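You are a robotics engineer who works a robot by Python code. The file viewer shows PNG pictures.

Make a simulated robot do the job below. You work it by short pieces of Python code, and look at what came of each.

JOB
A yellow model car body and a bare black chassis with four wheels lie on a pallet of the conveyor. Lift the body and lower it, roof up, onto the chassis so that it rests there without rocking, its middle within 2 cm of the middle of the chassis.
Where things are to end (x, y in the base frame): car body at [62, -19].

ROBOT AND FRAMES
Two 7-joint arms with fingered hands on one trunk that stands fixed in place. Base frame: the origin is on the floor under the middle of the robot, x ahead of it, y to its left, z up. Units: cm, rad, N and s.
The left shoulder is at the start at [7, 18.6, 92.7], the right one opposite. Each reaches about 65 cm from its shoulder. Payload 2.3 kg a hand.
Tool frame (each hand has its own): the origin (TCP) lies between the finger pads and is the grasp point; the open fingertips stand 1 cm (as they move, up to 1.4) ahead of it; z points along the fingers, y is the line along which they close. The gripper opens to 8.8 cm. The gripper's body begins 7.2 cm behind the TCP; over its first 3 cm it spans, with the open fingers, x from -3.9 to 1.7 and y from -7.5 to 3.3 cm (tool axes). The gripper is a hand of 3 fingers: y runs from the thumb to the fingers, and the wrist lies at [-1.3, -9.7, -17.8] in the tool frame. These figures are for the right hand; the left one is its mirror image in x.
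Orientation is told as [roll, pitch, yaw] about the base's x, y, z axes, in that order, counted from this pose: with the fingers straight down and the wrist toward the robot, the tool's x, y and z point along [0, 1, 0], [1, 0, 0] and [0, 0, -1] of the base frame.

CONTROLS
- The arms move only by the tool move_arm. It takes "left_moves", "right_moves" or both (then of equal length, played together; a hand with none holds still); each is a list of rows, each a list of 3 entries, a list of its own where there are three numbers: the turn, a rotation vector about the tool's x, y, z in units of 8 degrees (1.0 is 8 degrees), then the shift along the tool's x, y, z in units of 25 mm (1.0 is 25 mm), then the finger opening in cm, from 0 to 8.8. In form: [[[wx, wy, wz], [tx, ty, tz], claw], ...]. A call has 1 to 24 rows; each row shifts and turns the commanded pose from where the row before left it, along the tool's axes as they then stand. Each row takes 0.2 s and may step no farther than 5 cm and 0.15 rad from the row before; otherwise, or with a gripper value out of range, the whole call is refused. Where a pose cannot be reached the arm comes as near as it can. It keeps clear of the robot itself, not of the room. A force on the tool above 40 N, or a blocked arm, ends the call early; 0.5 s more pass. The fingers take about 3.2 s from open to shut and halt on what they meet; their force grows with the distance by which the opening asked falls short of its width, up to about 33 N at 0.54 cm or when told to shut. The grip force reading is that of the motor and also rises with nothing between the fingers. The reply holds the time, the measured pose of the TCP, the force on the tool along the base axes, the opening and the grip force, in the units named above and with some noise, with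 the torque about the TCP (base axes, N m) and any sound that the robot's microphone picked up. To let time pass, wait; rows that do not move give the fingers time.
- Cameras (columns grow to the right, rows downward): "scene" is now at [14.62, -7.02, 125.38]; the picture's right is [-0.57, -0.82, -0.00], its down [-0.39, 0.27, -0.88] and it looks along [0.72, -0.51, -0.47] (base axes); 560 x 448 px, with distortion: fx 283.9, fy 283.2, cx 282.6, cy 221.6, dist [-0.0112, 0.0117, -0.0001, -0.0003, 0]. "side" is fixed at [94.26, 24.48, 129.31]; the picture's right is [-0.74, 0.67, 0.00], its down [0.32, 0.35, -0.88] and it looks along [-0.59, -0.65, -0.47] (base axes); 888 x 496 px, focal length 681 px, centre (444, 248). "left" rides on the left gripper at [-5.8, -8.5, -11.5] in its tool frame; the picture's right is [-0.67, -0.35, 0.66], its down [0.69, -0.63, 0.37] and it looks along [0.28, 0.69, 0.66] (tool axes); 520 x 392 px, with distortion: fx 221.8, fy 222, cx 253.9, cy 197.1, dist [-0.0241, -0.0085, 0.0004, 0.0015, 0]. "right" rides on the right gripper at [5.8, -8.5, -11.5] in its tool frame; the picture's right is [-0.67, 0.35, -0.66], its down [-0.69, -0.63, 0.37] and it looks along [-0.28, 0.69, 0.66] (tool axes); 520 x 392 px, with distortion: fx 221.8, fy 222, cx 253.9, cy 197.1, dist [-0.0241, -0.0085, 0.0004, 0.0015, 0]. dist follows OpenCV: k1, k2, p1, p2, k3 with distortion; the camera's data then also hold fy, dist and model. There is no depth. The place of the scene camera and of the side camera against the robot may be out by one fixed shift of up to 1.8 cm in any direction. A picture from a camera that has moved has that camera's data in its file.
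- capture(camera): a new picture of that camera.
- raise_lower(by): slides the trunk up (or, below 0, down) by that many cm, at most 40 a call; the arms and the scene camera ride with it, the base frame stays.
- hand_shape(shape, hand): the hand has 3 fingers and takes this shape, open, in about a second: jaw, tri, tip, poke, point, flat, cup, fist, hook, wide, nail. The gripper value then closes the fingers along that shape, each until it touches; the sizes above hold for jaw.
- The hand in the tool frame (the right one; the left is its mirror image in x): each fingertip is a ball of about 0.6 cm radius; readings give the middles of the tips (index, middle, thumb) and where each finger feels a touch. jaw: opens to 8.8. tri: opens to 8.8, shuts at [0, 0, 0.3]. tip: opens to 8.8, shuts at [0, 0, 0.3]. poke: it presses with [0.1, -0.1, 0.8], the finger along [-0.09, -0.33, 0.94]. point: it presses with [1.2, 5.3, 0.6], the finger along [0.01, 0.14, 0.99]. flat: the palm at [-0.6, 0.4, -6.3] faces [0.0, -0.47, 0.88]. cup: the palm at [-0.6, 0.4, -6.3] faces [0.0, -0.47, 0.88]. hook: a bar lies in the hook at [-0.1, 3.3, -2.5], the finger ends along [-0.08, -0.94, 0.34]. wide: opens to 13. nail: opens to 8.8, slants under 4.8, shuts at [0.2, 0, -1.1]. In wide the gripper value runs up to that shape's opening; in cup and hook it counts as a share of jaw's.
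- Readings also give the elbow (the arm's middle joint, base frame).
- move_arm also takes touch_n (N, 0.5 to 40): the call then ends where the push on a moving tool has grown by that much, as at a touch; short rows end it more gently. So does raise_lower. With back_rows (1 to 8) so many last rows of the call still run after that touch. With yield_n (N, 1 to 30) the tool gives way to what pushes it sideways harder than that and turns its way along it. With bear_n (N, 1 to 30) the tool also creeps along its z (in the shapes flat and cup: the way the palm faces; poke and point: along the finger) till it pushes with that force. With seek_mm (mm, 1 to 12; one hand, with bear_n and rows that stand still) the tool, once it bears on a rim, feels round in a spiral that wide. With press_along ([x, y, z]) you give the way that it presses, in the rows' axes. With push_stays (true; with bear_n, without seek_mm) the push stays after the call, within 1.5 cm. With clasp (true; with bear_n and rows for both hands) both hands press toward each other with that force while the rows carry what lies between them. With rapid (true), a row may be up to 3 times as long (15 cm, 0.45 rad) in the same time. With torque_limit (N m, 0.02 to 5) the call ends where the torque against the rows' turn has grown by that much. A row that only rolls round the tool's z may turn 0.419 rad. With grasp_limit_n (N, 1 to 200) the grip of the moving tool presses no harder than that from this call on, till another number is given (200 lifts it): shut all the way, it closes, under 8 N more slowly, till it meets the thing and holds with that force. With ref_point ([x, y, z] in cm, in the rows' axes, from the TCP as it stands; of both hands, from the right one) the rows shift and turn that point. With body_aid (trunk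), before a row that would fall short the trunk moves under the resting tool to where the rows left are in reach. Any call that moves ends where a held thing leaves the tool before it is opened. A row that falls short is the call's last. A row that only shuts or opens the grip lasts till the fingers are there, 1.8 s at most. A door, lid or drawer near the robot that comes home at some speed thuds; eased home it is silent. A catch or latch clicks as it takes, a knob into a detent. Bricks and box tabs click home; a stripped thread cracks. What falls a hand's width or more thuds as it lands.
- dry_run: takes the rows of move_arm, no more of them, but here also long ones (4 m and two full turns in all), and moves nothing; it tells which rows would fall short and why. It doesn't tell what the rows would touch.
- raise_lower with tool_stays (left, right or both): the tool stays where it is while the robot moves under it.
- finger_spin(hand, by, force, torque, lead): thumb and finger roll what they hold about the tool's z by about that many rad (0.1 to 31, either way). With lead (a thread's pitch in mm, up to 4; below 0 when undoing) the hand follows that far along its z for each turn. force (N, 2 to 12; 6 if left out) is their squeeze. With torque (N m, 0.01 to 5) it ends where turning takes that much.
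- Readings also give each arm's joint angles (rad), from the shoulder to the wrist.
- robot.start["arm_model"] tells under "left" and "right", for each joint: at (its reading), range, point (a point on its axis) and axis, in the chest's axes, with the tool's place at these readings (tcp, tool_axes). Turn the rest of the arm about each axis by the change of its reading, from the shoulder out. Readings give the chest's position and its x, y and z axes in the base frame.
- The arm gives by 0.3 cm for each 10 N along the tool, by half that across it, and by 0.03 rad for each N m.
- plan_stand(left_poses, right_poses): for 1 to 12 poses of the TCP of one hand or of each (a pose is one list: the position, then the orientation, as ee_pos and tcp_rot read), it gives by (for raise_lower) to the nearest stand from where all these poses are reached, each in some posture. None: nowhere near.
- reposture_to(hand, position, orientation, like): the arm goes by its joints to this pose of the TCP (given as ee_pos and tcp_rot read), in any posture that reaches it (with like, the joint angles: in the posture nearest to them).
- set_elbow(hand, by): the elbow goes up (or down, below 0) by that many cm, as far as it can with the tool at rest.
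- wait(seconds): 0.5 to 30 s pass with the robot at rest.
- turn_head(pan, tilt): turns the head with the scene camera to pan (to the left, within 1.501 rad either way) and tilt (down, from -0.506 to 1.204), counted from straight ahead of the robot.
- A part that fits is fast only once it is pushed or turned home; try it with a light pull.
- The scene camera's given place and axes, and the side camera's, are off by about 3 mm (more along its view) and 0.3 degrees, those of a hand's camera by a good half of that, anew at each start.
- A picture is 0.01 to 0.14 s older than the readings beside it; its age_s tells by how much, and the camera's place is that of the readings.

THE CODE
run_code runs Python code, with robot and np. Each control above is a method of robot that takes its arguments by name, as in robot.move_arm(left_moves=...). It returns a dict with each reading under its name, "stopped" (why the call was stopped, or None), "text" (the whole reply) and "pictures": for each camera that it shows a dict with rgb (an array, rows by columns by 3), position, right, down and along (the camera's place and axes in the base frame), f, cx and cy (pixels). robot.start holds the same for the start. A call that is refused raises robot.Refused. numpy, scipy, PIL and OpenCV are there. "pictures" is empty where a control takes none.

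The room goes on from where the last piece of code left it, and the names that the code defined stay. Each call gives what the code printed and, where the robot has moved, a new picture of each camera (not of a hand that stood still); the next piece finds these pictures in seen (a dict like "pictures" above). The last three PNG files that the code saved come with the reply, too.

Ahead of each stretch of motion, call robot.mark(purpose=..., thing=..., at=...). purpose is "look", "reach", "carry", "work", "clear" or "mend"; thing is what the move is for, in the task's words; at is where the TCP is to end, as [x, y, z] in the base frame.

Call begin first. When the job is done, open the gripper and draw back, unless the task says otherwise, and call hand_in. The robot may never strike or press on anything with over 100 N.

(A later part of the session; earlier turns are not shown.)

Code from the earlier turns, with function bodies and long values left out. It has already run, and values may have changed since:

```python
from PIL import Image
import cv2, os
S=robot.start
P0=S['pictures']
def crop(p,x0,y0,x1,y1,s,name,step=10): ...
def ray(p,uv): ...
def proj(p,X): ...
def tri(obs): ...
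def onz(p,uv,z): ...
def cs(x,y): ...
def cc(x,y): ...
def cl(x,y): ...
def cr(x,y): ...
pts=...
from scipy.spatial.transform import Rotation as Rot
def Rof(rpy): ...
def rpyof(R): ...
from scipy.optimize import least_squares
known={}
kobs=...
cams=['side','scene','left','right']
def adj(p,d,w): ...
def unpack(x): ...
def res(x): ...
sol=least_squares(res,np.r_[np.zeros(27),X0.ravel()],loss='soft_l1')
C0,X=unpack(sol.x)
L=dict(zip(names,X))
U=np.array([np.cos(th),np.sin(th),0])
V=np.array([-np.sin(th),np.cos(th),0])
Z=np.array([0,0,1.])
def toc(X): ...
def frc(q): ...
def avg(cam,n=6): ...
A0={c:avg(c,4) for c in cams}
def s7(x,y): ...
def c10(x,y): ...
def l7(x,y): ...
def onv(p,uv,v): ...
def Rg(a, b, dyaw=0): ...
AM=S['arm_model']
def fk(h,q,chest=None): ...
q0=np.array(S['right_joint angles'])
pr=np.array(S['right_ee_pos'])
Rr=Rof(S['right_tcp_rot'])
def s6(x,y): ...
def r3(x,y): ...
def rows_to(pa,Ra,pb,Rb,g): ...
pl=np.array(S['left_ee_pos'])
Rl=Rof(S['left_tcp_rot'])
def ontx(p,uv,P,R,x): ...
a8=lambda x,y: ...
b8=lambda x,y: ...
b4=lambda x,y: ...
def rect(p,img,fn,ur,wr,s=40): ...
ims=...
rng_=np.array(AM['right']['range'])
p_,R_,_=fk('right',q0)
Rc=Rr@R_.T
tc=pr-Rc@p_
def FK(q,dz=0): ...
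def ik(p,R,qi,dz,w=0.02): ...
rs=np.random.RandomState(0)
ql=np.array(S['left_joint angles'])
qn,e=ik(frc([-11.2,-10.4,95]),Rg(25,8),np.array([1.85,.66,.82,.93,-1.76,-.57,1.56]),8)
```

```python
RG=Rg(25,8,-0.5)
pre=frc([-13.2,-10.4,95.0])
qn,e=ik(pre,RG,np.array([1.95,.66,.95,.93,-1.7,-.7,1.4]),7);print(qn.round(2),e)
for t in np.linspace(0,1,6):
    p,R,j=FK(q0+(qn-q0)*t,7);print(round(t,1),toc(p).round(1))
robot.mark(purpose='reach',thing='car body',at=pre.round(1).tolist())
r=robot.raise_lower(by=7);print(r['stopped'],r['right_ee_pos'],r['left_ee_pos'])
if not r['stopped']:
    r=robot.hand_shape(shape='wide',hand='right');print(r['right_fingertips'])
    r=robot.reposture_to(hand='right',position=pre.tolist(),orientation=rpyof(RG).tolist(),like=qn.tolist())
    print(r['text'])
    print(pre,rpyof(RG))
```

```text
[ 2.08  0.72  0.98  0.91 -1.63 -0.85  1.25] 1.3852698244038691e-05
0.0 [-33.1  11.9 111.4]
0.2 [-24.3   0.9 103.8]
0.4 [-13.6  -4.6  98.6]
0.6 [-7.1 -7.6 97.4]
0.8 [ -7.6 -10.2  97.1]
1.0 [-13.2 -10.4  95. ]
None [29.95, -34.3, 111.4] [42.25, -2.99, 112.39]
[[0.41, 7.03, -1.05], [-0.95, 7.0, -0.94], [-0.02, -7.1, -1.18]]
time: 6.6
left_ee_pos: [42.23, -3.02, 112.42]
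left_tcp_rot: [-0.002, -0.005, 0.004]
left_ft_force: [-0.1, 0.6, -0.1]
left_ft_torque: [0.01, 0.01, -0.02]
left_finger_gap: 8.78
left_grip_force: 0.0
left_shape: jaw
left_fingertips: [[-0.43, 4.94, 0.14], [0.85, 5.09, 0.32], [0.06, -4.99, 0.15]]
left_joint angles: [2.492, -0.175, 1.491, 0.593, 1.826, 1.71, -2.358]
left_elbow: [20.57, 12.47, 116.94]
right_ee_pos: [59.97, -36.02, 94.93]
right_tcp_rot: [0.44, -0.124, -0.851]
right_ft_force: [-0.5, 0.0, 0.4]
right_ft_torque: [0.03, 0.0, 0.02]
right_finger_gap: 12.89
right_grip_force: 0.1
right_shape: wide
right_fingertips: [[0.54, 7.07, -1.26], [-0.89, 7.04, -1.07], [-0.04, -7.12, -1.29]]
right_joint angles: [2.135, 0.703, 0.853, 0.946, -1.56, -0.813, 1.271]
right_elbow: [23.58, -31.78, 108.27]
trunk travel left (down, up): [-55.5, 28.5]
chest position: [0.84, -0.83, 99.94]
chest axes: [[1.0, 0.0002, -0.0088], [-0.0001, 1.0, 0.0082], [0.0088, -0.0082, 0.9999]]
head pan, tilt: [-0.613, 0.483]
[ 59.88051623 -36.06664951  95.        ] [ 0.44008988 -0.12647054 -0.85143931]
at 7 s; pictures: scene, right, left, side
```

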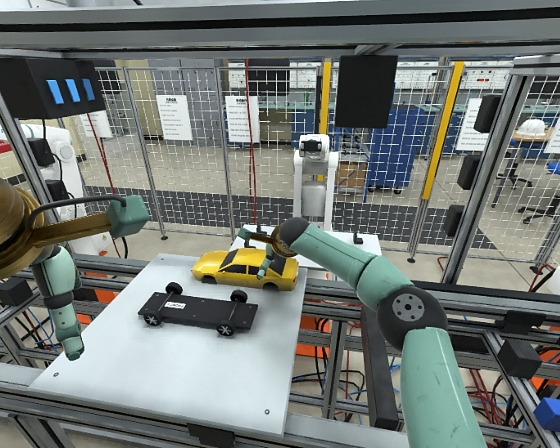

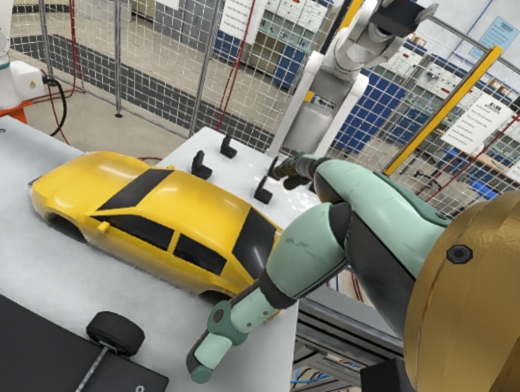

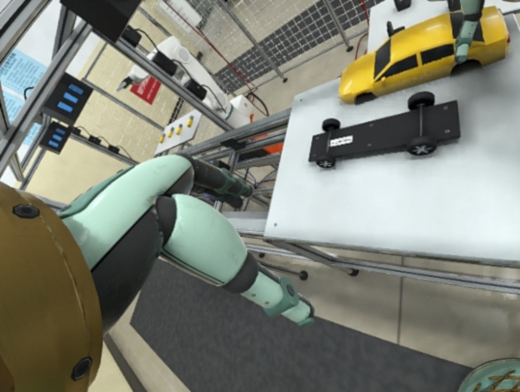

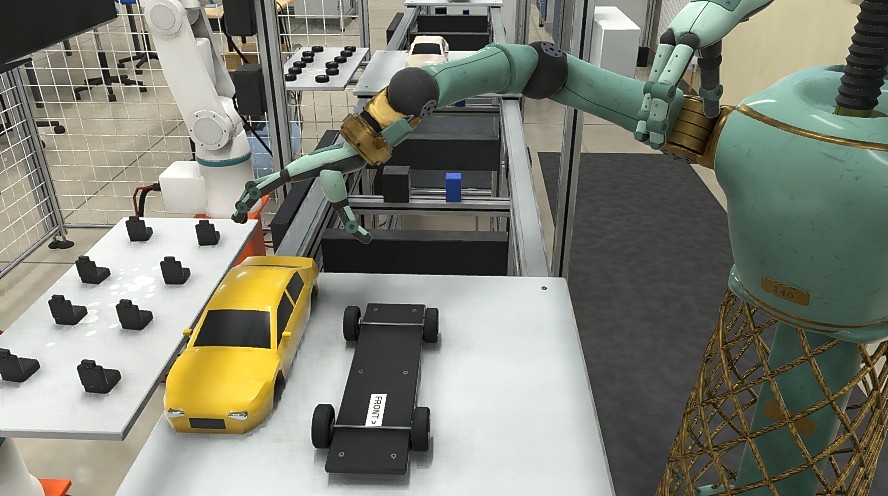

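```python
print(r['stopped'],[k for k in r])
xs=sol.x.copy()
def cal(c,p):
    i=cams.index(c);d=xs[3+6*i:6+6*i].copy();w=xs[6+6*i:9+6*i].copy()
    if i<2: return adj(p,d+xs[:3],w)
    Ra=np.array([P0[c][a] for a in ['right','down','along']]).T;Rb=np.array([p[a] for a in ['right','down','along']]).T
    M=Rb@Ra.T;return adj(p,M@d,M@w)
A1={c:cal(c,avg(c,4)) for c in cams}
df=np.abs(A1['side']['rgb'].astype(int)-A0['side']['rgb']).clip(0,80)*3
Image.fromarray(df.astype(np.uint8)).save('a.png')
crop(A1['side'],150,130,450,445,4,'b.png')
crop(A1['right'],15,130,335,392,4,'c.png')
```

```text
None ['stopped', 'text', 'time', 'left_ee_pos', 'left_tcp_rot', 'left_ft_force', 'left_ft_torque', 'left_finger_gap', 'left_grip_force', 'left_shape', 'left_fingertips', 'left_joint angles', 'left_elbow', 'right_ee_pos', 'right_tcp_rot', 'right_ft_force', 'right_ft_torque', 'right_finger_gap', 'right_grip_force', 'right_shape', 'right_fingertips', 'right_joint angles', 'right_elbow', 'trunk travel left (down, up)', 'chest position', 'chest axes', 'head pan, tilt', 'pictures']
at 7 s; pictures: a.png, b.png, c.png
```

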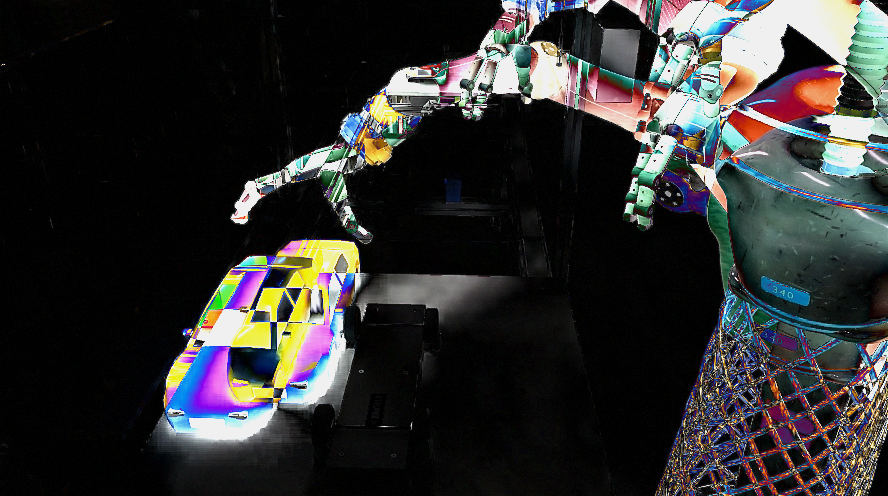

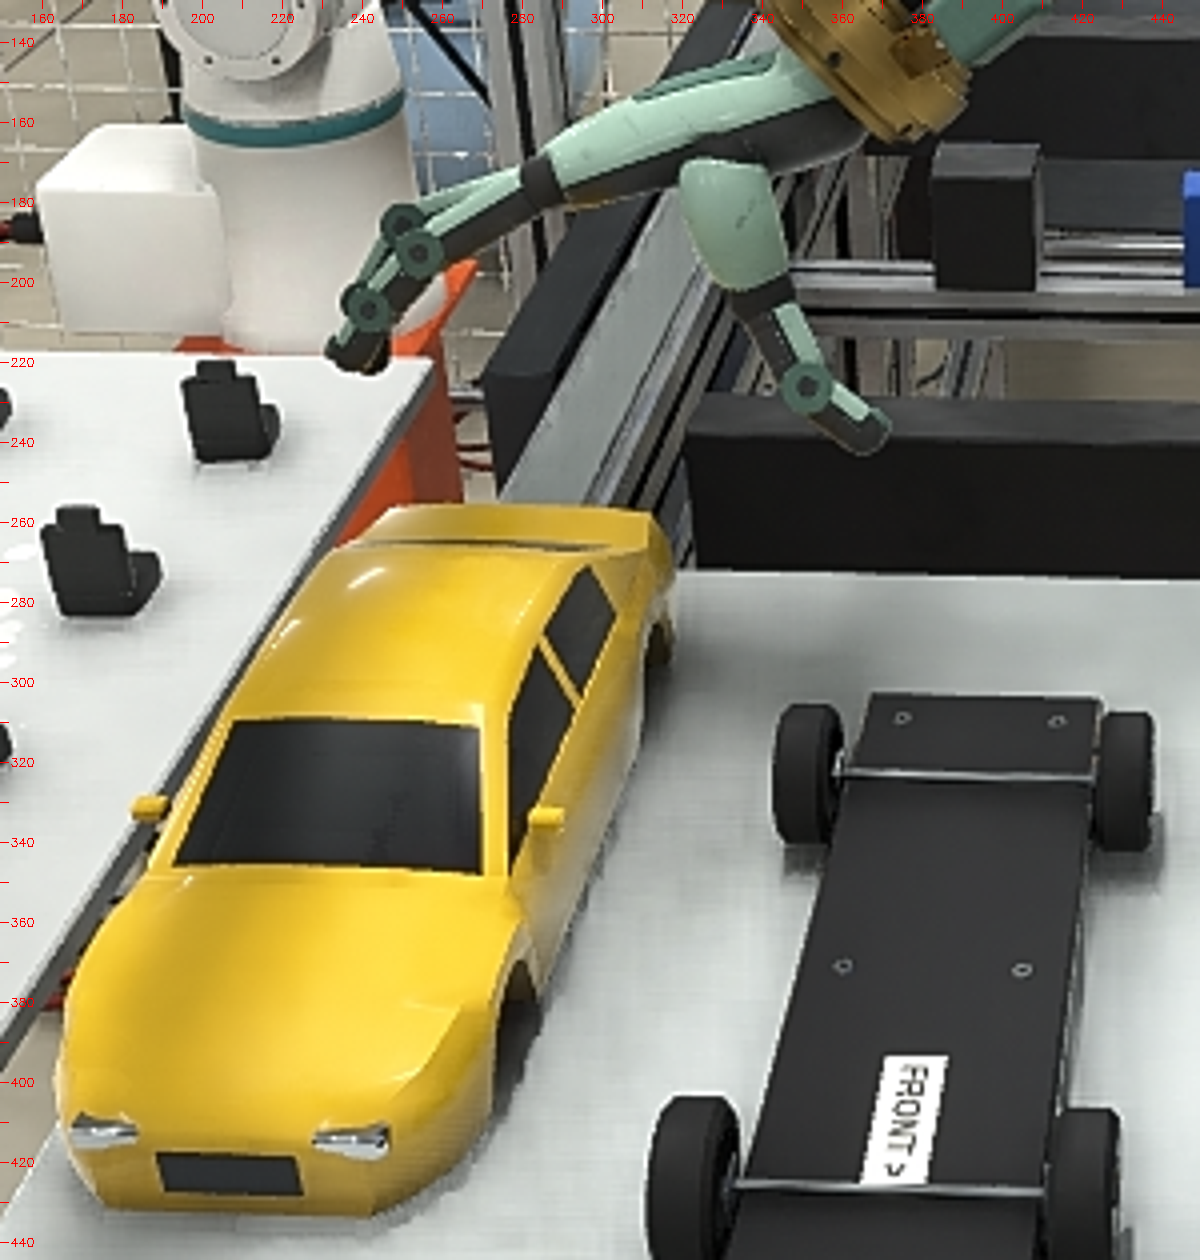

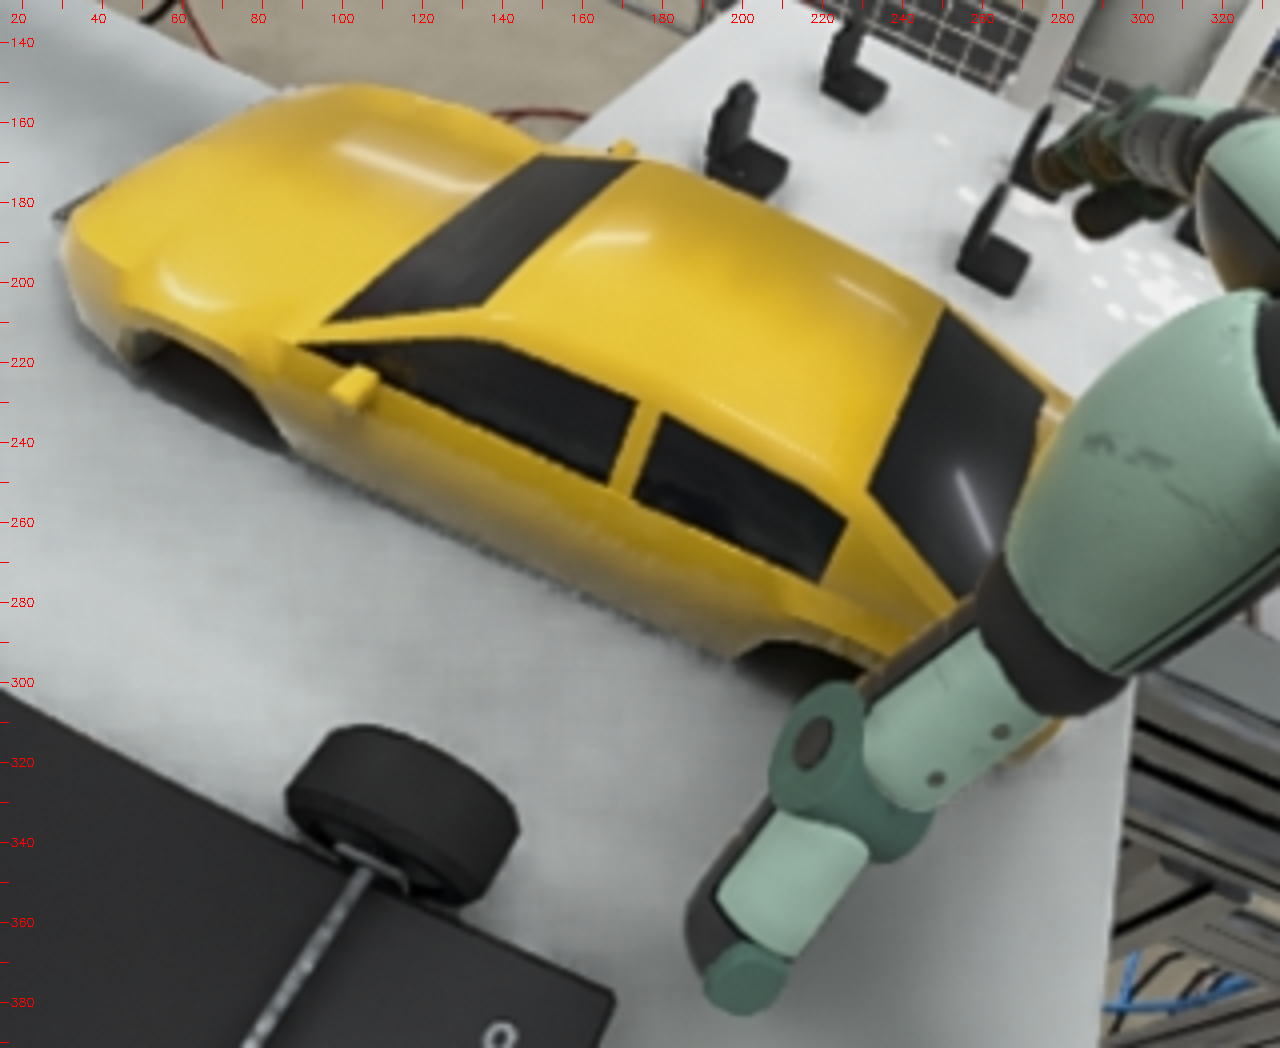

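```python
crop(A1['scene'],180,225,320,305,9,'a.png')
crop(A1['left'],330,0,520,120,7,'b.png')
```

```text
at 7 s; pictures: a.png, b.png
```

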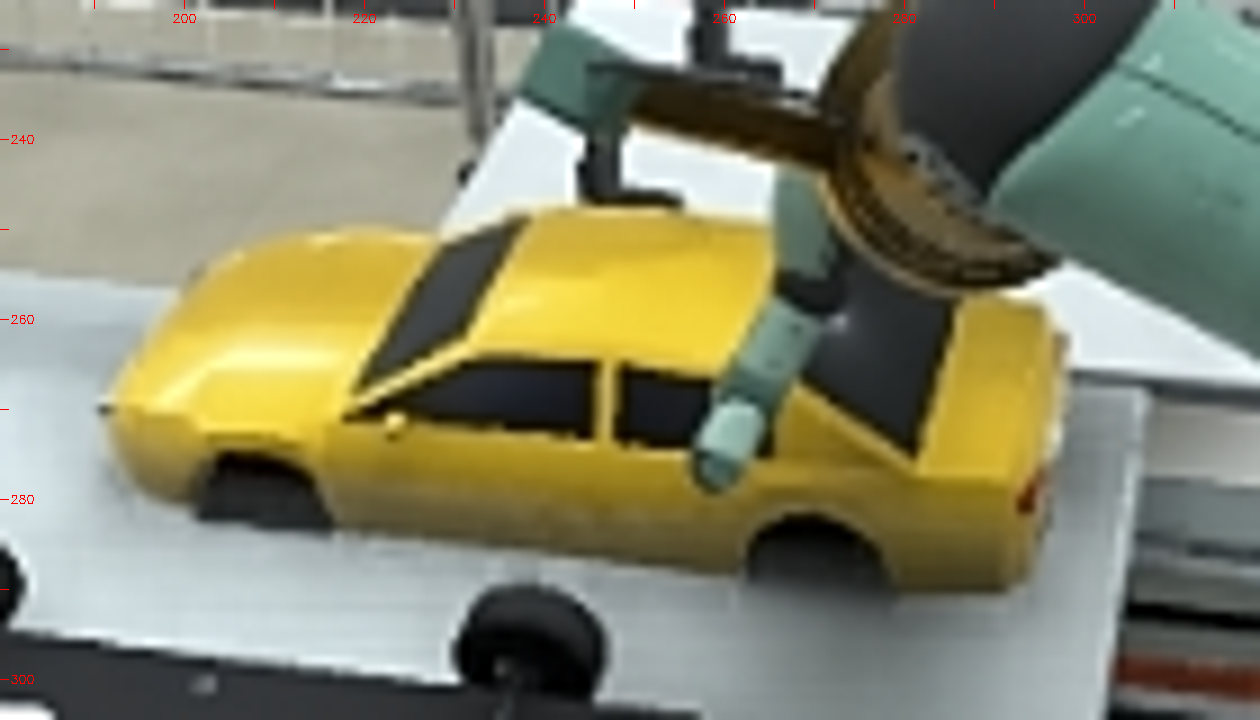

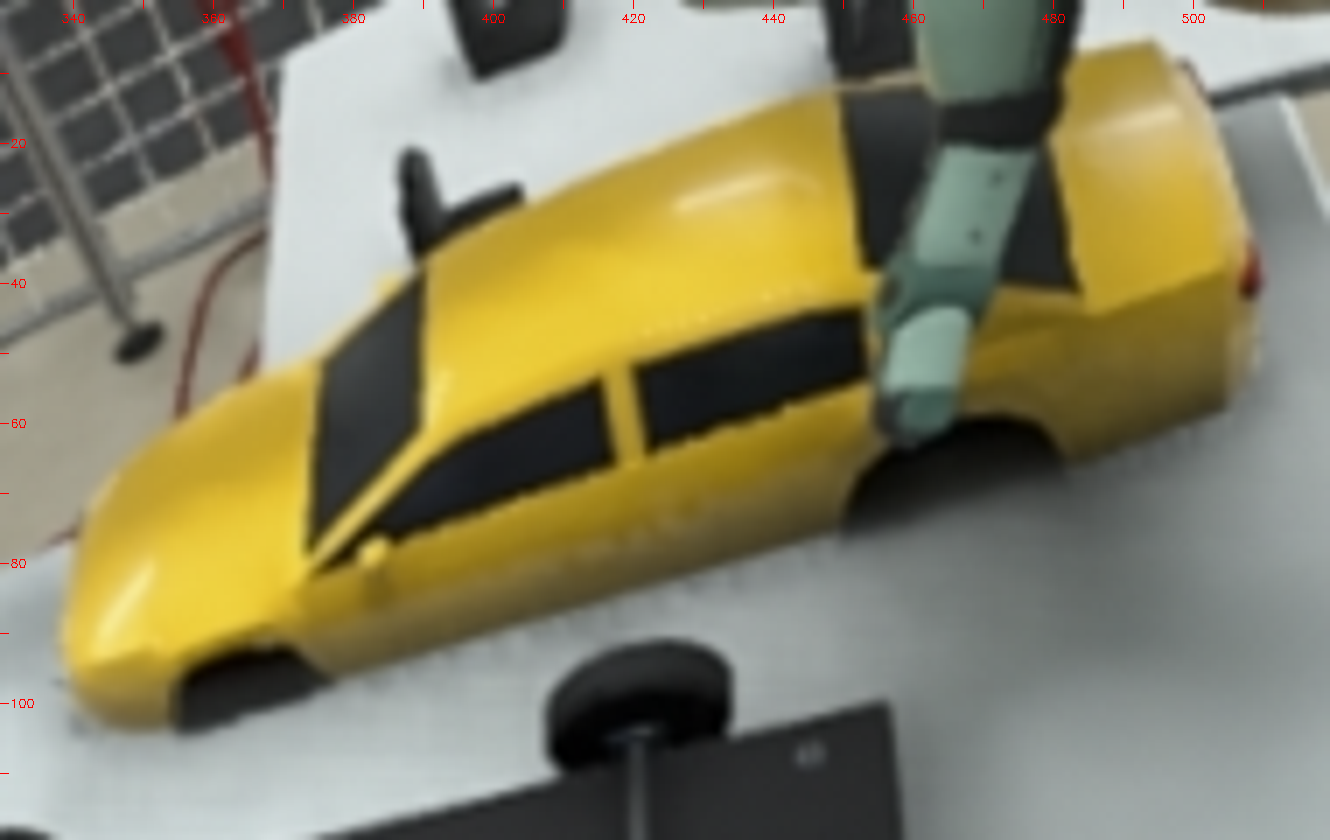

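```python
s4=lambda x,y:(150+x/4-.5,130+y/4-.5)
r4=lambda x,y:(15+x/4-.5,130+y/4-.5)
c9=lambda x,y:(180+x/9-.5,225+y/9-.5)
l7=lambda x,y:(330+x/7-.5,y/7-.5)
pts1={
'ws top L':dict(side=s4(480,728),right=r4(484,305),scene=c9(467,337),left=l7(419,430)),
'ws top R':dict(side=s4(234,720),right=r4(642,161),scene=c9(531,216),left=l7(427,270)),
'ws bot L':dict(side=s4(482,874),right=r4(324,322),scene=c9(357,388),left=l7(307,557)),
'ws bot R':dict(side=s4(172,866),right=r4(540,155),scene=c9(441,246),left=l7(320,366)),
'mirror L':dict(side=s4(546,819),right=r4(355,386),scene=c9(395,422),left=l7(374,552)),
'mirror R':dict(side=s4(149,807),right=r4(623,150),left=l7(390,287)),
'sw1 tip':dict(side=s4(511,876),right=r4(296,345),scene=c9(342,418),left=l7(308,576)),
'sw1 top rear':dict(side=s4(538,648),right=r4(639,402),scene=c9(598,361),left=l7(603,378)),
'sw1 bot rear':dict(side=s4(576,712),right=r4(609,485),scene=c9(594,441),left=l7(617,463)),
'sw2 top front':dict(side=s4(543,632),right=r4(663,412),scene=c9(616,365),left=l7(634,368)),
'sw2 bot front':dict(side=s4(582,696),right=r4(632,497),scene=c9(615,443),left=l7(646,455)),
'sw2 top rear':dict(side=s4(588,565),right=r4(849,521)),
'sw2 bot rear':dict(side=s4(616,614),right=r4(819,584),scene=c9(772,457)),
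'rw top R':dict(right=r4(946,307),left=l7(838,92)),
'rw top L':dict(right=r4(868,489),left=l7(863,268)),
'rw bot L':dict(scene=c9(916,457),left=l7(1082,293)),
'fa f':dict(right=r4(132,378),scene=c9(194,518),left=l7(176,732),side=s4(494,1110)),
'fa r':dict(right=r4(292,452),scene=c9(334,530),left=l7(333,682),side=s4(540,1005)),
'ra f':dict(right=r4(733,660),scene=c9(744,578),left=l7(840,535),side=s4(642,735)),
'ra r':dict(scene=c9(896,592),left=l7(1068,465),side=s4(671,660)),
'screw RR':dict(side=s4(902,718),right=r4(500,1036),left=l7(810,753)),
}
L1={}
for k,o in pts1.items():
    X,e=tri([(A1[c],uv) for c,uv in o.items()]);L1[k]=X;print(k,toc(X).round(2),(toc(X)-toc(L[k])).round(2) if k in L else '',e)
print('pallet far edge',toc(onz(A1['side'],(117,495),85.5)),toc(onz(A1['left'],l7(1282,97),85.5)))
print('side table corner',toc(tri([(A1['side'],s4(432,360)),(A1['scene'],(378,235.5))])[0]))
print('nose',toc(onz(A1['side'],s4(104,1207),85.5)),toc(onz(A1['side'],s4(372,1216),85.5)))
print('tail',toc(onz(A1['left'],l7(1228,408),85.5)),toc(onz(A1['scene'],c9(1010,590),85.5)))
```

```text
ws top L [ -3.96 -11.81  91.46] [ 4.26 -4.57 -0.07] [[-0.2, -0.3], [-0.2, -1.7], [-0.1, -0.0], [0.6, 0.8]]
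ws top R [ -3.96 -18.05  91.4 ] [ 4.26 -4.42 -0.04] [[0.6, 0.8], [-0.8, -0.8], [0.4, -0.3], [0.3, 0.1]]
ws bot L [ -0.7  -11.17  89.49] [ 4.36 -4.48  0.08] [[-0.6, -1.5], [1.3, -2.1], [-0.6, 1.1], [0.3, 0.2]]
ws bot R [ -0.65 -18.83  89.33] [ 4.29 -4.5  -0.09] [[0.2, 0.3], [-0.3, -0.9], [0.0, 0.0], [0.3, 0.1]]
mirror L [-2.47 -9.92 89.81] [ 4.35 -4.52 -0.04] [[0.1, -0.6], [0.5, -2.2], [0.1, 0.1], [0.1, 1.1]]
mirror R [ -2.55 -20.07  89.8 ]  [[-0.2, -0.4], [0.4, -0.9], [0.1, 0.8]]
sw1 tip [ -0.68 -10.4   89.37]  [[0.0, -0.7], [1.2, -1.5], [-0.1, 0.0], [0.0, 1.0]]
sw1 top rear [ -7.86 -11.28  91.45] [ 4.35 -4.47 -0.07] [[0.0, -0.5], [-0.1, -1.8], [0.2, 0.2], [0.1, 0.8]]
sw1 bot rear [ -7.85 -10.48  89.46] [ 4.29 -4.4  -0.05] [[-0.0, -0.6], [-0.4, -1.8], [0.2, -0.1], [0.3, 1.1]]
sw2 top front [ -8.44 -11.22  91.52] [ 4.34 -4.4   0.  ] [[0.6, 0.1], [0.0, -1.3], [0.4, -0.1], [-0.4, 0.6]]
sw2 bot front [ -8.45 -10.4   89.53] [ 4.31 -4.29  0.08] [[0.4, -0.2], [-0.1, -1.7], [0.1, -0.1], [0.2, 0.8]]
sw2 top rear [-12.88 -11.09  90.97] [ 4.17 -4.38 -0.15] [[0.6, 0.4], [0.5, -0.9]]
sw2 bot rear [-12.78 -10.41  89.49] [ 4.26 -4.29  0.  ] [[0.7, -0.1], [-0.4, -1.8], [0.2, 0.3]]
rw top R [-12.88 -16.02  93.01] [ 4.34 -2.68  1.49] [[-0.1, -0.0], [0.1, -0.0]]
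rw top L [-12.88 -10.92  92.31] [ 4.34 -3.61  0.82] [[-0.3, -0.1], [0.1, -0.1]]
rw bot L [-16.55 -10.77  89.84] [ 4.32 -4.06  0.3 ] [[0.0, -0.2], [-0.1, 0.4]]
fa f [ 3.91 -9.91 85.76]  [[0.1, -2.3], [-0.1, -0.4], [0.9, 0.3], [1.4, 1.0]]
fa r [ -0.29 -10.    85.67]  [[0.1, -1.8], [0.4, 0.1], [-0.2, 0.9], [0.0, -0.6]]
ra f [-11.91  -9.81  85.87]  [[0.8, -0.7], [-0.2, -0.3], [0.1, 0.2], [0.8, 0.5]]
ra r [-16.14  -9.94  85.85]  [[0.1, -0.2], [-0.3, 0.6], [-0.1, -0.1]]
screw RR [-11.08  -2.15  87.35] [-0.07  0.04  0.02] [[0.4, -0.5], [0.4, -2.4], [0.1, 0.6]]
pallet far edge [ 14.51142076 -20.18842275  85.5       ] [-21.920761   -20.45774173  85.5       ]
side table corner [-39.11530928 -25.52021729  89.10417672]
nose [  7.08261266 -18.24029015  85.5       ] [  7.1217762  -12.03381429  85.5       ]
tail [-19.15360347 -10.80015971  85.5       ] [-19.09021761 -10.8180277   85.5       ]
at 7 s; pictures: none, as the robot has not moved
```

```python
pr1=np.array(r['right_ee_pos']);Rr1=Rof(r['right_tcp_rot']);q1=np.array(r['right_joint angles'])
for n,uv,x in [('iMCP',s4(541,182),1.2),('iPIP cap',s4(418,252),1.6),('iDIP cap',s4(368,310),1.3),('itip',s4(350,349),.54),('mPIP cap',s4(402,222),-.3),('mDIP cap',s4(358,297),-.3),('mtip',s4(368,352),-.9),('thCMC',s4(715,170),.8),('thMCP',s4(760,288),.3),('thIPcap',s4(807,387),.9),('thtip',s4(865,431),0),('palm1',s4(570,208),1.5),('palm2',s4(680,178),1.5),('thenar',s4(690,235),.5),('wristring',s4(900,142),0)]:
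    print(n,ontx(A1['side'],uv,pr1,Rr1,x).round(2))
p_,R_,j_=fk('right',q1);Rc=Rr1@R_.T;tc=pr1-Rc@p_
print('shoulder',FK(q1)[2][1].round(2),toc(FK(q1)[2][1]).round(2),Rot.from_matrix(Rc).as_rotvec())
SH=FK(q1)[2][1]
for u,a,b in [(-8.5,30,15),(-8.5,35,18),(-8.5,40,18),(-10,30,15),(-10,35,15),(-10,35,18),(-12,30,15)]:
    R=Rg(a,b,-.5);p=frc([u,-14.7,88.9]);w=p+R@[-1.28,-9.69,-17.78]
    print(u,a,b,np.linalg.norm(w-SH).round(2),w[2].round(1),robot.dry_run(right_moves=rows_to(pr1,Rr1,p,R,11))['text'].split('\n')[0])
```

```text
iMCP [ 1.2   2.34 -6.72]
iPIP cap [ 1.6   5.28 -4.34]
iDIP cap [ 1.3   6.51 -2.56]
itip [ 0.54  7.12 -1.38]
mPIP cap [-0.3   6.46 -5.04]
mDIP cap [-0.3   7.39 -2.79]
mtip [-0.9   7.1  -1.28]
thCMC [ 0.8  -2.22 -7.79]
thMCP [ 0.3  -3.81 -4.81]
thIPcap [ 0.9  -5.59 -2.37]
thtip [ 0.   -7.2  -1.38]
palm1 [ 1.5   1.37 -6.16]
palm2 [ 1.5  -1.46 -7.42]
thenar [ 0.5  -1.73 -5.94]
wristring [ 0.   -6.96 -9.35]
shoulder [  7.96 -19.41  99.92] [-38.03  38.14  99.92] [ 0.00875695  0.01130009 -0.00099433]
-8.5 30 15 44.24 101.0 right hand would fall short: row 1 (row 1: the arm is stretched; short by 1.8 cm and 0.035 rad; no clear posture reaches the last pose from here; with body_aid the robot looks for a place from which the rows are in reach)
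-8.5 35 18 43.29 99.6 every row is in reach
-8.5 40 18 42.88 98.7 every row is in reach
-10 30 15 43.54 101.0 every row is in reach
-10 35 15 43.07 100.2 every row is in reach
-10 35 18 42.59 99.6 every row is in reach
-12 30 15 42.67 101.0 every row is in reach
at 7 s; pictures: scene, side
```

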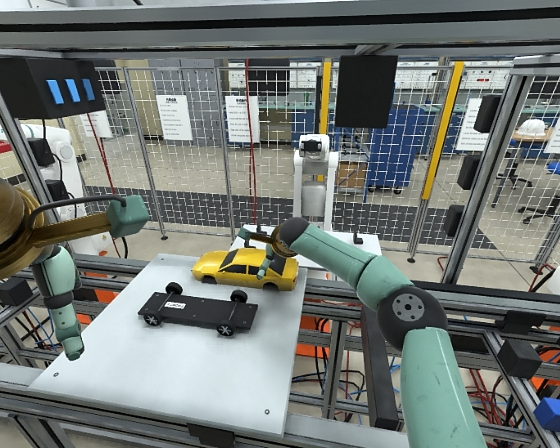

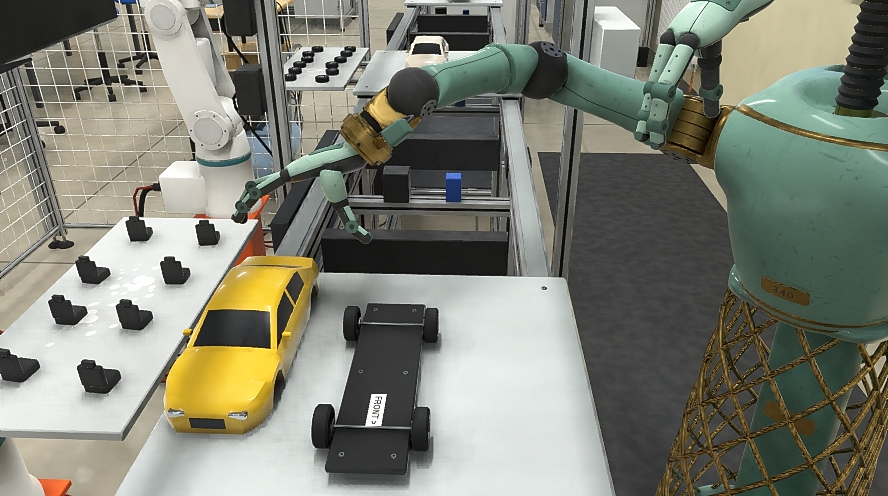

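```python
RAW={0:P0,1:{c:avg(c,1) for c in cams}}
def calx(c,p,x):
    i=cams.index(c);d=x[3+6*i:6+6*i];w=x[6+6*i:9+6*i]
    if i<2: return adj(p,d+x[:3],w)
    Ra=np.array([P0[c][a] for a in ['right','down','along']]).T;Rb=np.array([p[a] for a in ['right','down','along']]).T
    M=Rb@Ra.T;return adj(p,M@d,M@w)
pts0={k:dict(v) for k,v in pts.items()}
pts0['mirror R']=dict(side=s7(165,554),left=(335+460/7-.5,70/7-.5))
pts0['nose L']=dict(side=s7(587,1212));pts0['nose R']=dict(side=s7(143,1201))
pts1['nose L']=dict(side=s4(372,1216));pts1['nose R']=dict(side=s4(104,1207))
pts0['grill top L']=dict(side=s7(459,1109));pts0['grill top R']=dict(side=s7(227,1105))
pts1['grill top L']=dict(side=s4(297,1157));pts1['grill top R']=dict(side=s4(156,1151))
pts0['ra f']=dict(scene=c10(866,556),left=(335+1062/7-.5,355/7-.5),right=cr(474,846))
pts0['ra r']=dict(scene=c10(1060,570),right=cr(500,960));pts0['fa f']=dict(scene=c10(178,480),left=(335+205/7-.5,632/7-.5))
OBS={0:pts0,1:pts1}
stat=[k for k in pts0 if k.startswith(('screw','hub'))]
def bkey(k): return k[:-2] if k[-2:] in (' L',' R') else k
bn=sorted({bkey(k) for s in OBS.values() for k in s if k not in stat})
B0={}
for k in bn:
    kk=k if k in L1 else k+' L'
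    B0[k]=toc(L1[kk])-[-6.1,-14.9,85.5] if kk in L1 else np.array([13.2,3.1,0.5])
kobs1=[('side',np.array(r['right_fingertips'][i]),uv) for i,uv in [(0,s4(350,349)),(1,s4(368,352)),(2,s4(865,431))]]
def bpt(B,k): 
    p=B[bkey(k)].copy()
    if k.endswith(' R'): p[1]*=-1
    return p
def unp(x):
    i=27;St=dict(zip(stat,x[i:i+3*len(stat)].reshape(-1,3)));i+=3*len(stat)
    B=dict(zip(bn,x[i:i+3*len(bn)].reshape(-1,3)));i+=3*len(bn)
    return St,B,x[i:].reshape(2,3)
def res2(x,show=False):
    St,B,ps=unp(x);rr=[x[:3]/1.5]
    for i in range(4):
        s=1 if i<2 else 0.6
        rr+=[x[3+6*i:6+6*i]/(0.25*s),x[6+6*i:9+6*i]/(0.004*s)]
    CC={s:{c:calx(c,RAW[s][c],x) for c in cams} for s in OBS}
    for s in OBS:
        Rz=Rot.from_rotvec([0,0,ps[s][2]]).as_matrix()
        for c in cams:
            ks=[k for k in OBS[s] if c in OBS[s][k]]
            X=np.array([St[k] if k in stat else frc(Rz@bpt(B,k)+[ps[s][0],ps[s][1],85.5]) for k in ks])
            e=proj(CC[s][c],X)-np.array([OBS[s][k][c] for k in ks]);rr.append(e.ravel()/0.4)
            if show: print(s,c,e.mean(0).round(2),e.std(0).round(2))
    for c,k,uv in kobs: rr.append((proj(CC[0][c],known[k])[0]-uv))
    for c,t,uv in kobs1: rr.append((proj(CC[1][c],pr1+Rr1@t)[0]-uv))
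    rr.append([100*sum(B[k][0] for k in ['fa f','fa r','ra f','ra r']),(B['nose'][0]-B['grill top'][0])/.3,(B['nose'][2]-0.2)/.5])
    return np.concatenate(rr)
x0=np.r_[xs[:27],np.ravel([L[k] for k in stat]),np.ravel([B0[k] for k in bn]),-10.4,-10.4,-.01,-6.1,-14.9,-.01]
sol2=least_squares(res2,x0,loss='soft_l1');res2(sol2.x,True)
St,B,ps=unp(sol2.x);xs=sol2.x[:27].copy();print(xs[:3].round(2),xs[3:].reshape(4,6).round(4))
for k in bn: print(k,B[k].round(2))
for k in stat: print(k,toc(St[k]).round(2))
print(ps[:,:2].round(2),np.degrees(ps[:,2]).round(2))
C1={c:calx(c,RAW[1][c],xs) for c in cams}
# sill line: intersection of the planes seen from two cameras
for c,uvs in [('right',[r4(400,505),r4(500,552),r4(620,610)]),('left',[l7(450,648),l7(600,605),l7(750,562)]),('side',[s4(570,925),s4(600,848),s4(625,780)])]:
    for z in [85.5,85.8]: print(c,z,[toc(onz(C1[c],uv,z)).round(2)[:2].tolist() for uv in uvs])
```

```text
0 side [0.02 0.05] [0.37 0.4 ]
0 scene [-0.06  0.04] [0.33 0.38]
0 left [ 0.01 -0.22] [0.23 0.51]
0 right [0.01 0.09] [0.32 0.5 ]
1 side [ 0.01 -0.05] [0.39 0.45]
1 scene [0.01 0.02] [0.34 0.4 ]
1 left [0.03 0.16] [0.35 0.44]
1 right [-0.02 -0.02] [0.21 0.28]
[-0.76 -0.69  0.6 ] [[-0.0118  0.0311 -0.0873  0.0019  0.0014 -0.0037]
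 [-0.0071 -0.0492  0.1063  0.0005 -0.0006 -0.0071]
 [ 0.0166 -0.0387 -0.0424  0.0044  0.0022 -0.0001]
 [ 0.0161  0.1977 -0.0656  0.0006  0.0005 -0.001 ]]
fa f [9.97 5.09 0.19]
fa r [5.81 4.96 0.07]
grill top [13.44  1.6   1.9 ]
mirror [3.62 5.07 4.25]
nose [13.41  3.08  0.14]
ra f [-5.74  5.08  0.26]
ra r [-10.04   5.02   0.27]
rw bot [-10.45   3.94   4.08]
rw top [-6.75  3.13  5.84]
sw1 bot rear [-1.73  4.43  3.89]
sw1 tip [5.48 4.58 3.82]
sw1 top rear [-1.76  3.67  5.93]
sw2 bot front [-2.33  4.47  3.94]
sw2 bot rear [-6.63  4.45  3.94]
sw2 top front [-2.32  3.68  5.97]
sw2 top rear [-6.64  3.83  5.53]
ws bot [5.46 3.83 3.85]
ws top [2.15 3.14 5.9 ]
screw RL [-10.97   2.26  87.25]
screw RR [-10.97  -2.13  87.28]
screw ML [ 0.02  2.26 87.26]
screw MR [ 0.02 -2.15 87.26]
screw FL [11.05  2.22 87.27]
screw FR [11.05 -2.15 87.27]
hub RL [-7.84  5.11 87.68]
hub FL [ 8.1   4.85 87.4 ]
[[-10.37 -10.44]
 [ -6.07 -14.9 ]] [ 0.11 -0.28]
right 85.5 [[-3.07, -9.97], [-5.67, -9.97], [-8.81, -9.92]]
right 85.8 [[-3.19, -9.84], [-5.76, -9.84], [-8.86, -9.79]]
left 85.5 [[-3.25, -10.09], [-6.79, -10.01], [-10.01, -9.95]]
left 85.8 [[-3.33, -9.8], [-6.83, -9.72], [-10.03, -9.66]]
side 85.5 [[-3.53, -9.97], [-6.92, -9.95], [-10.15, -9.97]]
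side 85.8 [[-3.15, -9.85], [-6.51, -9.82], [-9.72, -9.84]]
at 7 s; pictures: none, as the robot has not moved
```

```python
from scipy.optimize import minimize, linprog
prof=np.array([(4.95,0),(5.0,1),(4.95,2.7),(4.72,3.45),(4.5,3.9),(3.67,5.95),(3.3,6.35),(2,6.55),(0,6.6)])
poly=np.vstack([prof,prof[-2::-1]*[-1,1]])
def sd(Pt):
    Pt=np.atleast_2d(Pt)[:,1:];a=poly;b=np.roll(poly,-1,0);ab=b-a
    t=np.clip(((Pt[:,None]-a)*ab).sum(-1)/(ab*ab).sum(-1),0,1);c=a+t[...,None]*ab;d=np.linalg.norm(Pt[:,None]-c,axis=-1);i=d.argmin(1);n=np.arange(len(Pt))
    v=Pt-c[n,i];sg=np.sign(v[:,0]*ab[i,1]-v[:,1]*ab[i,0])
    return d[n,i]*sg,c[n,i],v/np.maximum(d[n,i],1e-9)[:,None]*sg[:,None]
JAW={'i':[(1.2,2.5,-6.75),(.8,3.9,-3.07),(.63,4.45,-1.02),(.53,4.9,.16)],'m':[(-1,2.7,-6.8),(-1.1,5.2,-3.45),(-1,5.35,-.87),(-.95,5.0,.35)],'t':[(.8,-2.3,-7.8),(.3,-3.68,-4.35),(.07,-4.62,-1.47),(0,-5,.1)]}
WID={'i':[(1.2,2.4,-6.72),(.8,5.28,-4.3),(.6,6.5,-2.5),(.54,7.07,-1.26)],'m':[(-1,2.7,-6.8),(-1.1,6.46,-5.0),(-1,7.39,-2.7),(-.9,7.05,-1.1)],'t':[(.8,-2.22,-7.8),(.3,-3.85,-4.75),(.05,-5.59,-2.37),(0,-7.12,-1.29)]}
RAD={'i':[.9,.75,.65,.6],'m':[.9,.75,.65,.6],'t':[1.2,.95,.75,.62]}
def chain(f,g):
    t=(g-8.8)/(13-8.8);J=np.array(JAW[f])*(1-t)+np.array(WID[f])*t;s=np.linspace(0,3,19)
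    return np.array([np.interp(s,range(4),J[:,k]) for k in range(3)]).T,np.interp(s,range(4),RAD[f]),s
CH={f:[chain(f,g) for g in np.arange(13,6.9,-.1)] for f in 'imt'};GS=np.arange(13,6.9,-.1)
CHP={f:np.array([c[0] for c in CH[f]]) for f in 'imt'}
palm=np.array([(x,y,-6.3+(y-.4)*.5) for x in (-2.2,0,1.8) for y in (-4,-2,0,1.4,2.2)])
def Rb_(a,b,psi):  # in the body's axes
    R=np.diag([1.,-1,-1])
    return Rot.from_rotvec([0,0,np.radians(psi)]).as_matrix()@R@Rot.from_rotvec([-np.radians(b),0,0]).as_matrix()@Rot.from_rotvec([0,np.radians(a),0]).as_matrix()
def contacts(p,R):
    out={}
    for f in 'imt':
        Pn=CHP[f]@R.T+p;d,c,n=sd(Pn.reshape(-1,3));d=d.reshape(len(GS),-1)-CH[f][0][1]
        k=np.where(d.min(1)<=0)[0]
        if len(k)==0: return None
        k=k[0];j=d[k].argmin();ii=k*d.shape[1]+j
        out[f]=(GS[k],CH[f][0][2][j],np.r_[Pn[k,j,0],c[ii]],np.r_[0,-n[ii]])
    return out
def need_mu(ct,W=3.,N=10.,com=(-.3,0,3)):
    def feas(mu):
        cols=[];nn=[]
        for f in 'imt':
            _,_,c,n=ct[f];t1=np.array([1.,0,0]);t2=np.cross(n,t1)
            for a in np.arange(12)*np.pi/6:
                F=n+mu*(np.cos(a)*t1+np.sin(a)*t2);cols.append(np.r_[F,np.cross(c-com,F),f=='i',f=='m'])
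        return linprog(np.zeros(36),A_eq=np.array(cols).T,b_eq=[0,0,W,0,0,0,N,N]).status==0
    lo,hi=0,2
    for _ in range(7):
        m=(lo+hi)/2
        if feas(m): hi=m
        else: lo=m
    return hi
shb=toc(SH)-[-6.07,-14.9,85.5]
out=[]
for u in [-1.5,-2.5,-3.5,-4.5]:
  for b in [12,16,20,24,28]:
    for psi in [0,6]:
      for h in [2.6,3.1,3.6,4.1]:
        p=np.array([u,0.1,h])
        for a in range(0,56,2):
            R=Rb_(a,b,psi);w=p+R@[-1.28,-9.69,-17.78]
            if np.linalg.norm(w-shb)<=43.5: break
        else: continue
        ct=contacts(p,R)
        if ct is None: continue
        pc=sd(palm@R.T+p)[0].min()
        if pc<0.3: continue
        out.append((need_mu(ct),need_mu(ct,1.5),u,a,b,psi,h,pc,ct))
out.sort(key=lambda t:t[0])
for o in out[:25]: print(np.round(o[:8],2),[(f,round(c[0],1),round(c[1],1),round(c[2][2],1)) for f,c in o[8].items()])
for a,b in [(25,8),(10,10)]:
    ct=contacts(np.array([0,0,3.4]),Rb_(a,b,0));print('ref',a,b,need_mu(ct))
```

```text
[ 0.7   0.66 -2.5  30.   20.    0.    3.6   1.13] [('i', np.float64(9.5), np.float64(2.0), np.float64(6.2)), ('m', np.float64(8.8), np.float64(3.0), np.float64(4.4)), ('t', np.float64(10.9), np.float64(2.0), np.float64(3.2))]
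[ 0.72  0.64 -1.5  20.   28.    0.    3.1   1.33] [('i', np.float64(10.1), np.float64(2.0), np.float64(6.4)), ('m', np.float64(9.0), np.float64(3.0), np.float64(4.8)), ('t', np.float64(11.8), np.float64(1.8), np.float64(2.7))]
[ 0.72  0.56 -2.5  22.   24.    0.    3.1   1.22] [('i', np.float64(10.1), np.float64(1.8), np.float64(6.4)), ('m', np.float64(9.1), np.float64(3.0), np.float64(4.4)), ('t', np.float64(11.5), np.float64(2.0), np.float64(2.7))]
[ 0.73  0.69 -1.5  38.   20.    0.    3.6   0.5 ] [('i', np.float64(9.6), np.float64(1.8), np.float64(6.4)), ('m', np.float64(8.8), np.float64(3.0), np.float64(4.3)), ('t', np.float64(11.3), np.float64(2.0), np.float64(3.1))]
[ 0.73  0.67 -2.5  30.   20.    0.    4.1   1.63] [('i', np.float64(8.9), np.float64(2.0), np.float64(6.4)), ('m', np.float64(8.4), np.float64(3.0), np.float64(4.7)), ('t', np.float64(10.4), np.float64(2.2), np.float64(3.4))]
[ 0.75  0.7  -1.5  28.   24.    0.    2.6   0.32] [('i', np.float64(10.9), np.float64(1.7), np.float64(6.4)), ('m', np.float64(9.4), np.float64(3.0), np.float64(4.0)), ('t', np.float64(12.2), np.float64(1.7), np.float64(2.9))]
[ 0.75  0.72 -1.5  28.   24.    0.    4.1   1.82] [('i', np.float64(8.8), np.float64(2.3), np.float64(6.3)), ('m', np.float64(8.3), np.float64(3.0), np.float64(5.0)), ('t', np.float64(10.8), np.float64(2.0), np.float64(3.4))]
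[ 0.75  0.7  -2.5  30.   20.    0.    3.1   0.63] [('i', np.float64(10.2), np.float64(1.7), np.float64(6.4)), ('m', np.float64(9.1), np.float64(3.0), np.float64(4.0)), ('t', np.float64(11.4), np.float64(2.0), np.float64(2.8))]
[ 0.75  0.61 -2.5  22.   24.    0.    2.6   0.72] [('i', np.float64(10.8), np.float64(1.7), np.float64(6.4)), ('m', np.float64(9.4), np.float64(3.0), np.float64(4.1)), ('t', np.float64(11.9), np.float64(1.8), np.float64(2.7))]
[ 0.75  0.59 -2.5  22.   24.    6.    3.1   1.23] [('i', np.float64(10.1), np.float64(1.8), np.float64(6.4)), ('m', np.float64(8.9), np.float64(3.0), np.float64(4.4)), ('t', np.float64(11.9), np.float64(2.0), np.float64(2.7))]
[ 0.75  0.7  -3.5  24.   20.    0.    3.1   1.06] [('i', np.float64(10.2), np.float64(1.7), np.float64(6.4)), ('m', np.float64(9.1), np.float64(3.0), np.float64(4.1)), ('t', np.float64(11.3), np.float64(2.0), np.float64(2.8))]
[ 0.77  0.67 -3.5  24.   20.    0.    2.6   0.56] [('i', np.float64(10.9), np.float64(1.5), np.float64(6.4)), ('m', np.float64(9.5), np.float64(3.0), np.float64(3.7)), ('t', np.float64(11.7), np.float64(1.8), np.float64(2.8))]
[ 0.78  0.72 -1.5  28.   24.    0.    3.1   0.82] [('i', np.float64(10.1), np.float64(1.8), np.float64(6.4)), ('m', np.float64(9.0), np.float64(3.0), np.float64(4.3)), ('t', np.float64(11.7), np.float64(1.8), np.float64(2.9))]
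[ 0.78  0.66 -1.5  20.   28.    0.    2.6   0.83] [('i', np.float64(10.7), np.float64(1.8), np.float64(6.4)), ('m', np.float64(9.4), np.float64(3.0), np.float64(4.5)), ('t', np.float64(12.1), np.float64(1.7), np.float64(2.7))]
[ 0.78  0.73 -1.5  18.   28.    6.    2.6   0.93] [('i', np.float64(10.7), np.float64(2.0), np.float64(6.3)), ('m', np.float64(9.3), np.float64(3.0), np.float64(4.4)), ('t', np.float64(12.5), np.float64(1.7), np.float64(2.7))]
[ 0.8   0.75 -1.5  28.   24.    0.    3.6   1.32] [('i', np.float64(9.5), np.float64(2.0), np.float64(6.4)), ('m', np.float64(8.7), np.float64(3.0), np.float64(4.7)), ('t', np.float64(11.3), np.float64(2.0), np.float64(2.9))]
[ 0.8   0.73 -2.5  22.   24.    0.    3.6   1.72] [('i', np.float64(9.5), np.float64(2.0), np.float64(6.4)), ('m', np.float64(8.7), np.float64(3.0), np.float64(4.7)), ('t', np.float64(11.1), np.float64(2.0), np.float64(3.0))]
[ 0.8   0.72 -3.5  34.   16.    0.    3.6   0.75] [('i', np.float64(9.6), np.float64(2.0), np.float64(6.0)), ('m', np.float64(8.9), np.float64(3.0), np.float64(4.0)), ('t', np.float64(10.7), np.float64(2.0), np.float64(3.4))]
[ 0.8   0.69 -3.5  28.   20.    6.    3.1   0.79] [('i', np.float64(10.2), np.float64(1.7), np.float64(6.4)), ('m', np.float64(9.1), np.float64(3.0), np.float64(4.0)), ('t', np.float64(11.9), np.float64(1.8), np.float64(3.3))]
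[ 0.81  0.69 -1.5  20.   28.    0.    3.6   1.83] [('i', np.float64(9.4), np.float64(2.2), np.float64(6.4)), ('m', np.float64(8.6), np.float64(3.0), np.float64(5.1)), ('t', np.float64(11.6), np.float64(2.0), np.float64(2.7))]
[ 0.81  0.77 -1.5  18.   28.    6.    3.1   1.43] [('i', np.float64(10.1), np.float64(2.0), np.float64(6.4)), ('m', np.float64(8.9), np.float64(3.0), np.float64(4.7)), ('t', np.float64(12.1), np.float64(1.8), np.float64(2.7))]
[ 0.81  0.72 -2.5  22.   24.    6.    2.6   0.73] [('i', np.float64(10.8), np.float64(1.7), np.float64(6.4)), ('m', np.float64(9.3), np.float64(3.0), np.float64(4.0)), ('t', np.float64(12.4), np.float64(1.7), np.float64(3.0))]
[ 0.81  0.77 -3.5  24.   20.    0.    4.1   2.06] [('i', np.float64(8.9), np.float64(2.0), np.float64(6.4)), ('m', np.float64(8.4), np.float64(3.0), np.float64(4.7)), ('t', np.float64(10.3), np.float64(2.7), np.float64(2.8))]
[ 0.81  0.58 -3.5  14.   24.    6.    2.6   1.2 ] [('i', np.float64(10.8), np.float64(1.8), np.float64(6.3)), ('m', np.float64(9.3), np.float64(3.0), np.float64(4.2)), ('t', np.float64(12.0), np.float64(1.8), np.float64(2.7))]
[ 0.83  0.59 -4.5  28.   16.    0.    3.1   0.72] [('i', np.float64(10.2), np.float64(1.8), np.float64(6.0)), ('m', np.float64(9.3), np.float64(3.0), np.float64(3.7)), ('t', np.float64(11.0), np.float64(2.0), np.float64(3.1))]
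ref 25 8 0.609375
ref 10 10 0.796875
at 7 s; pictures: none, as the robot has not moved
```

```python
from scipy.spatial.transform import Slerp
from scipy.interpolate import PchipInterpolator
MC=np.array([U,V,Z]).T
def mkrows(p0,R0_,poses):
    rows=[]
    for p,R,g in poses:
        rows+=rows_to(p0,R0_,p,R,float(g));p0,R0_=p,R
    return rows
def line(p0,Ra,p1,Rb,g0,g1,n,ease=True):
    t=np.arange(1,n+1)/n
    if ease: t=0.5*t+0.5*(3*t*t-2*t**3)
    sl=Slerp([0,1],Rot.from_matrix([Ra,Rb]))
    return [(p0+(p1-p0)*s,sl(min(s,1)).as_matrix(),g0+(g1-g0)*s) for s in t]
for u,v,h,a,b in [(-2.3,.65,3.4,26,20),(-2.3,.65,3.4,24,21),(-2.3,.65,3.6,30,19),(-2,.65,3.4,28,20)]:
    p=np.array([u,v,h]);R=Rb_(a,b,0);ct=contacts(p,R)
    print(u,v,h,a,b,np.linalg.norm(p+R@[-1.28,-9.69,-17.78]-shb).round(2),np.linalg.norm(p+[0,.4,3]+R@[-1.28,-9.69,-17.78]-shb).round(2),need_mu(ct),need_mu(ct,1.5),[(f,round(float(c[0]),1)) for f,c in ct.items()])
RG2=MC@Rb_(26,20,-0.3);G=frc([-6.07-2.4,-14.9+.65,85.5+3.4]);H=G+MC@[-1.0,.6,3.2]
path=line(pre,RG,H,RG2,13,12,8)
d=robot.dry_run(right_moves=mkrows(pre,RG,path+line(H,RG2,G,RG2,12,12,4)));print(d['text'])
if 'every row is in reach' in d['text']:
    robot.mark(purpose='reach',thing='car body',at=G.round(1).tolist())
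    r=robot.move_arm(right_moves=mkrows(pre,RG,path));print(r['stopped'])
    def rep(r):
        print('\n'.join(l for l in r['text'].split('\n') if not l.startswith(('left','head','chest axes'))));print('uvz',toc(r['right_ee_pos']).round(2))
    rep(r);print(H,rpyof(RG2))
    crop(avg('side',2),140,150,440,445,4,'a.png')
```

```text
-2.3 0.65 3.4 26 20 43.29 43.06 0.640625 0.46875 [('i', 10.5), ('m', 9.9), ('t', 9.4)]
-2.3 0.65 3.4 24 21 43.29 43.06 0.671875 0.625 [('i', 10.4), ('m', 9.9), ('t', 9.5)]
-2.3 0.65 3.6 30 19 43.16 42.91 0.640625 0.46875 [('i', 10.3), ('m', 9.8), ('t', 9.3)]
-2 0.65 3.4 28 20 43.28 43.02 0.765625 0.71875 [('i', 10.5), ('m', 9.9), ('t', 9.4)]
every row is in reach
right fingertips at the last pose, as now bent (base frame): [[70.3, -39.9, 92.5], [69.6, -40.9, 91.9], [60.6, -30.8, 87.6]]
None
time: 8.7
right_ee_pos: [64.97, -35.8, 92.15]
right_tcp_rot: [0.449, -0.337, -0.781]
right_ft_force: [1.2, 0.3, 0.1]
right_ft_torque: [0.0, 0.01, -0.02]
right_finger_gap: 12.15
right_grip_force: 0.1
right_shape: wide
right_fingertips: [[0.5, 6.4, -0.84], [-0.96, 6.53, -0.65], [0.01, -6.45, -0.74]]
right_joint angles: [1.936, 0.569, 0.789, 0.749, -1.693, -0.51, 1.361]
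right_elbow: [26.19, -29.71, 105.18]
right joints allow a turn about the tool's z of: [0.175, -0.175]
trunk travel left (down, up): [-55.5, 28.5]
chest position: [0.88, -0.81, 99.94]
uvz [ -9.42 -13.82  92.15]
[ 64.81542906 -35.71731383  92.1       ] [ 0.45378561 -0.34906585 -0.78862323]
at 9 s; pictures: scene, right, side, a.png
```

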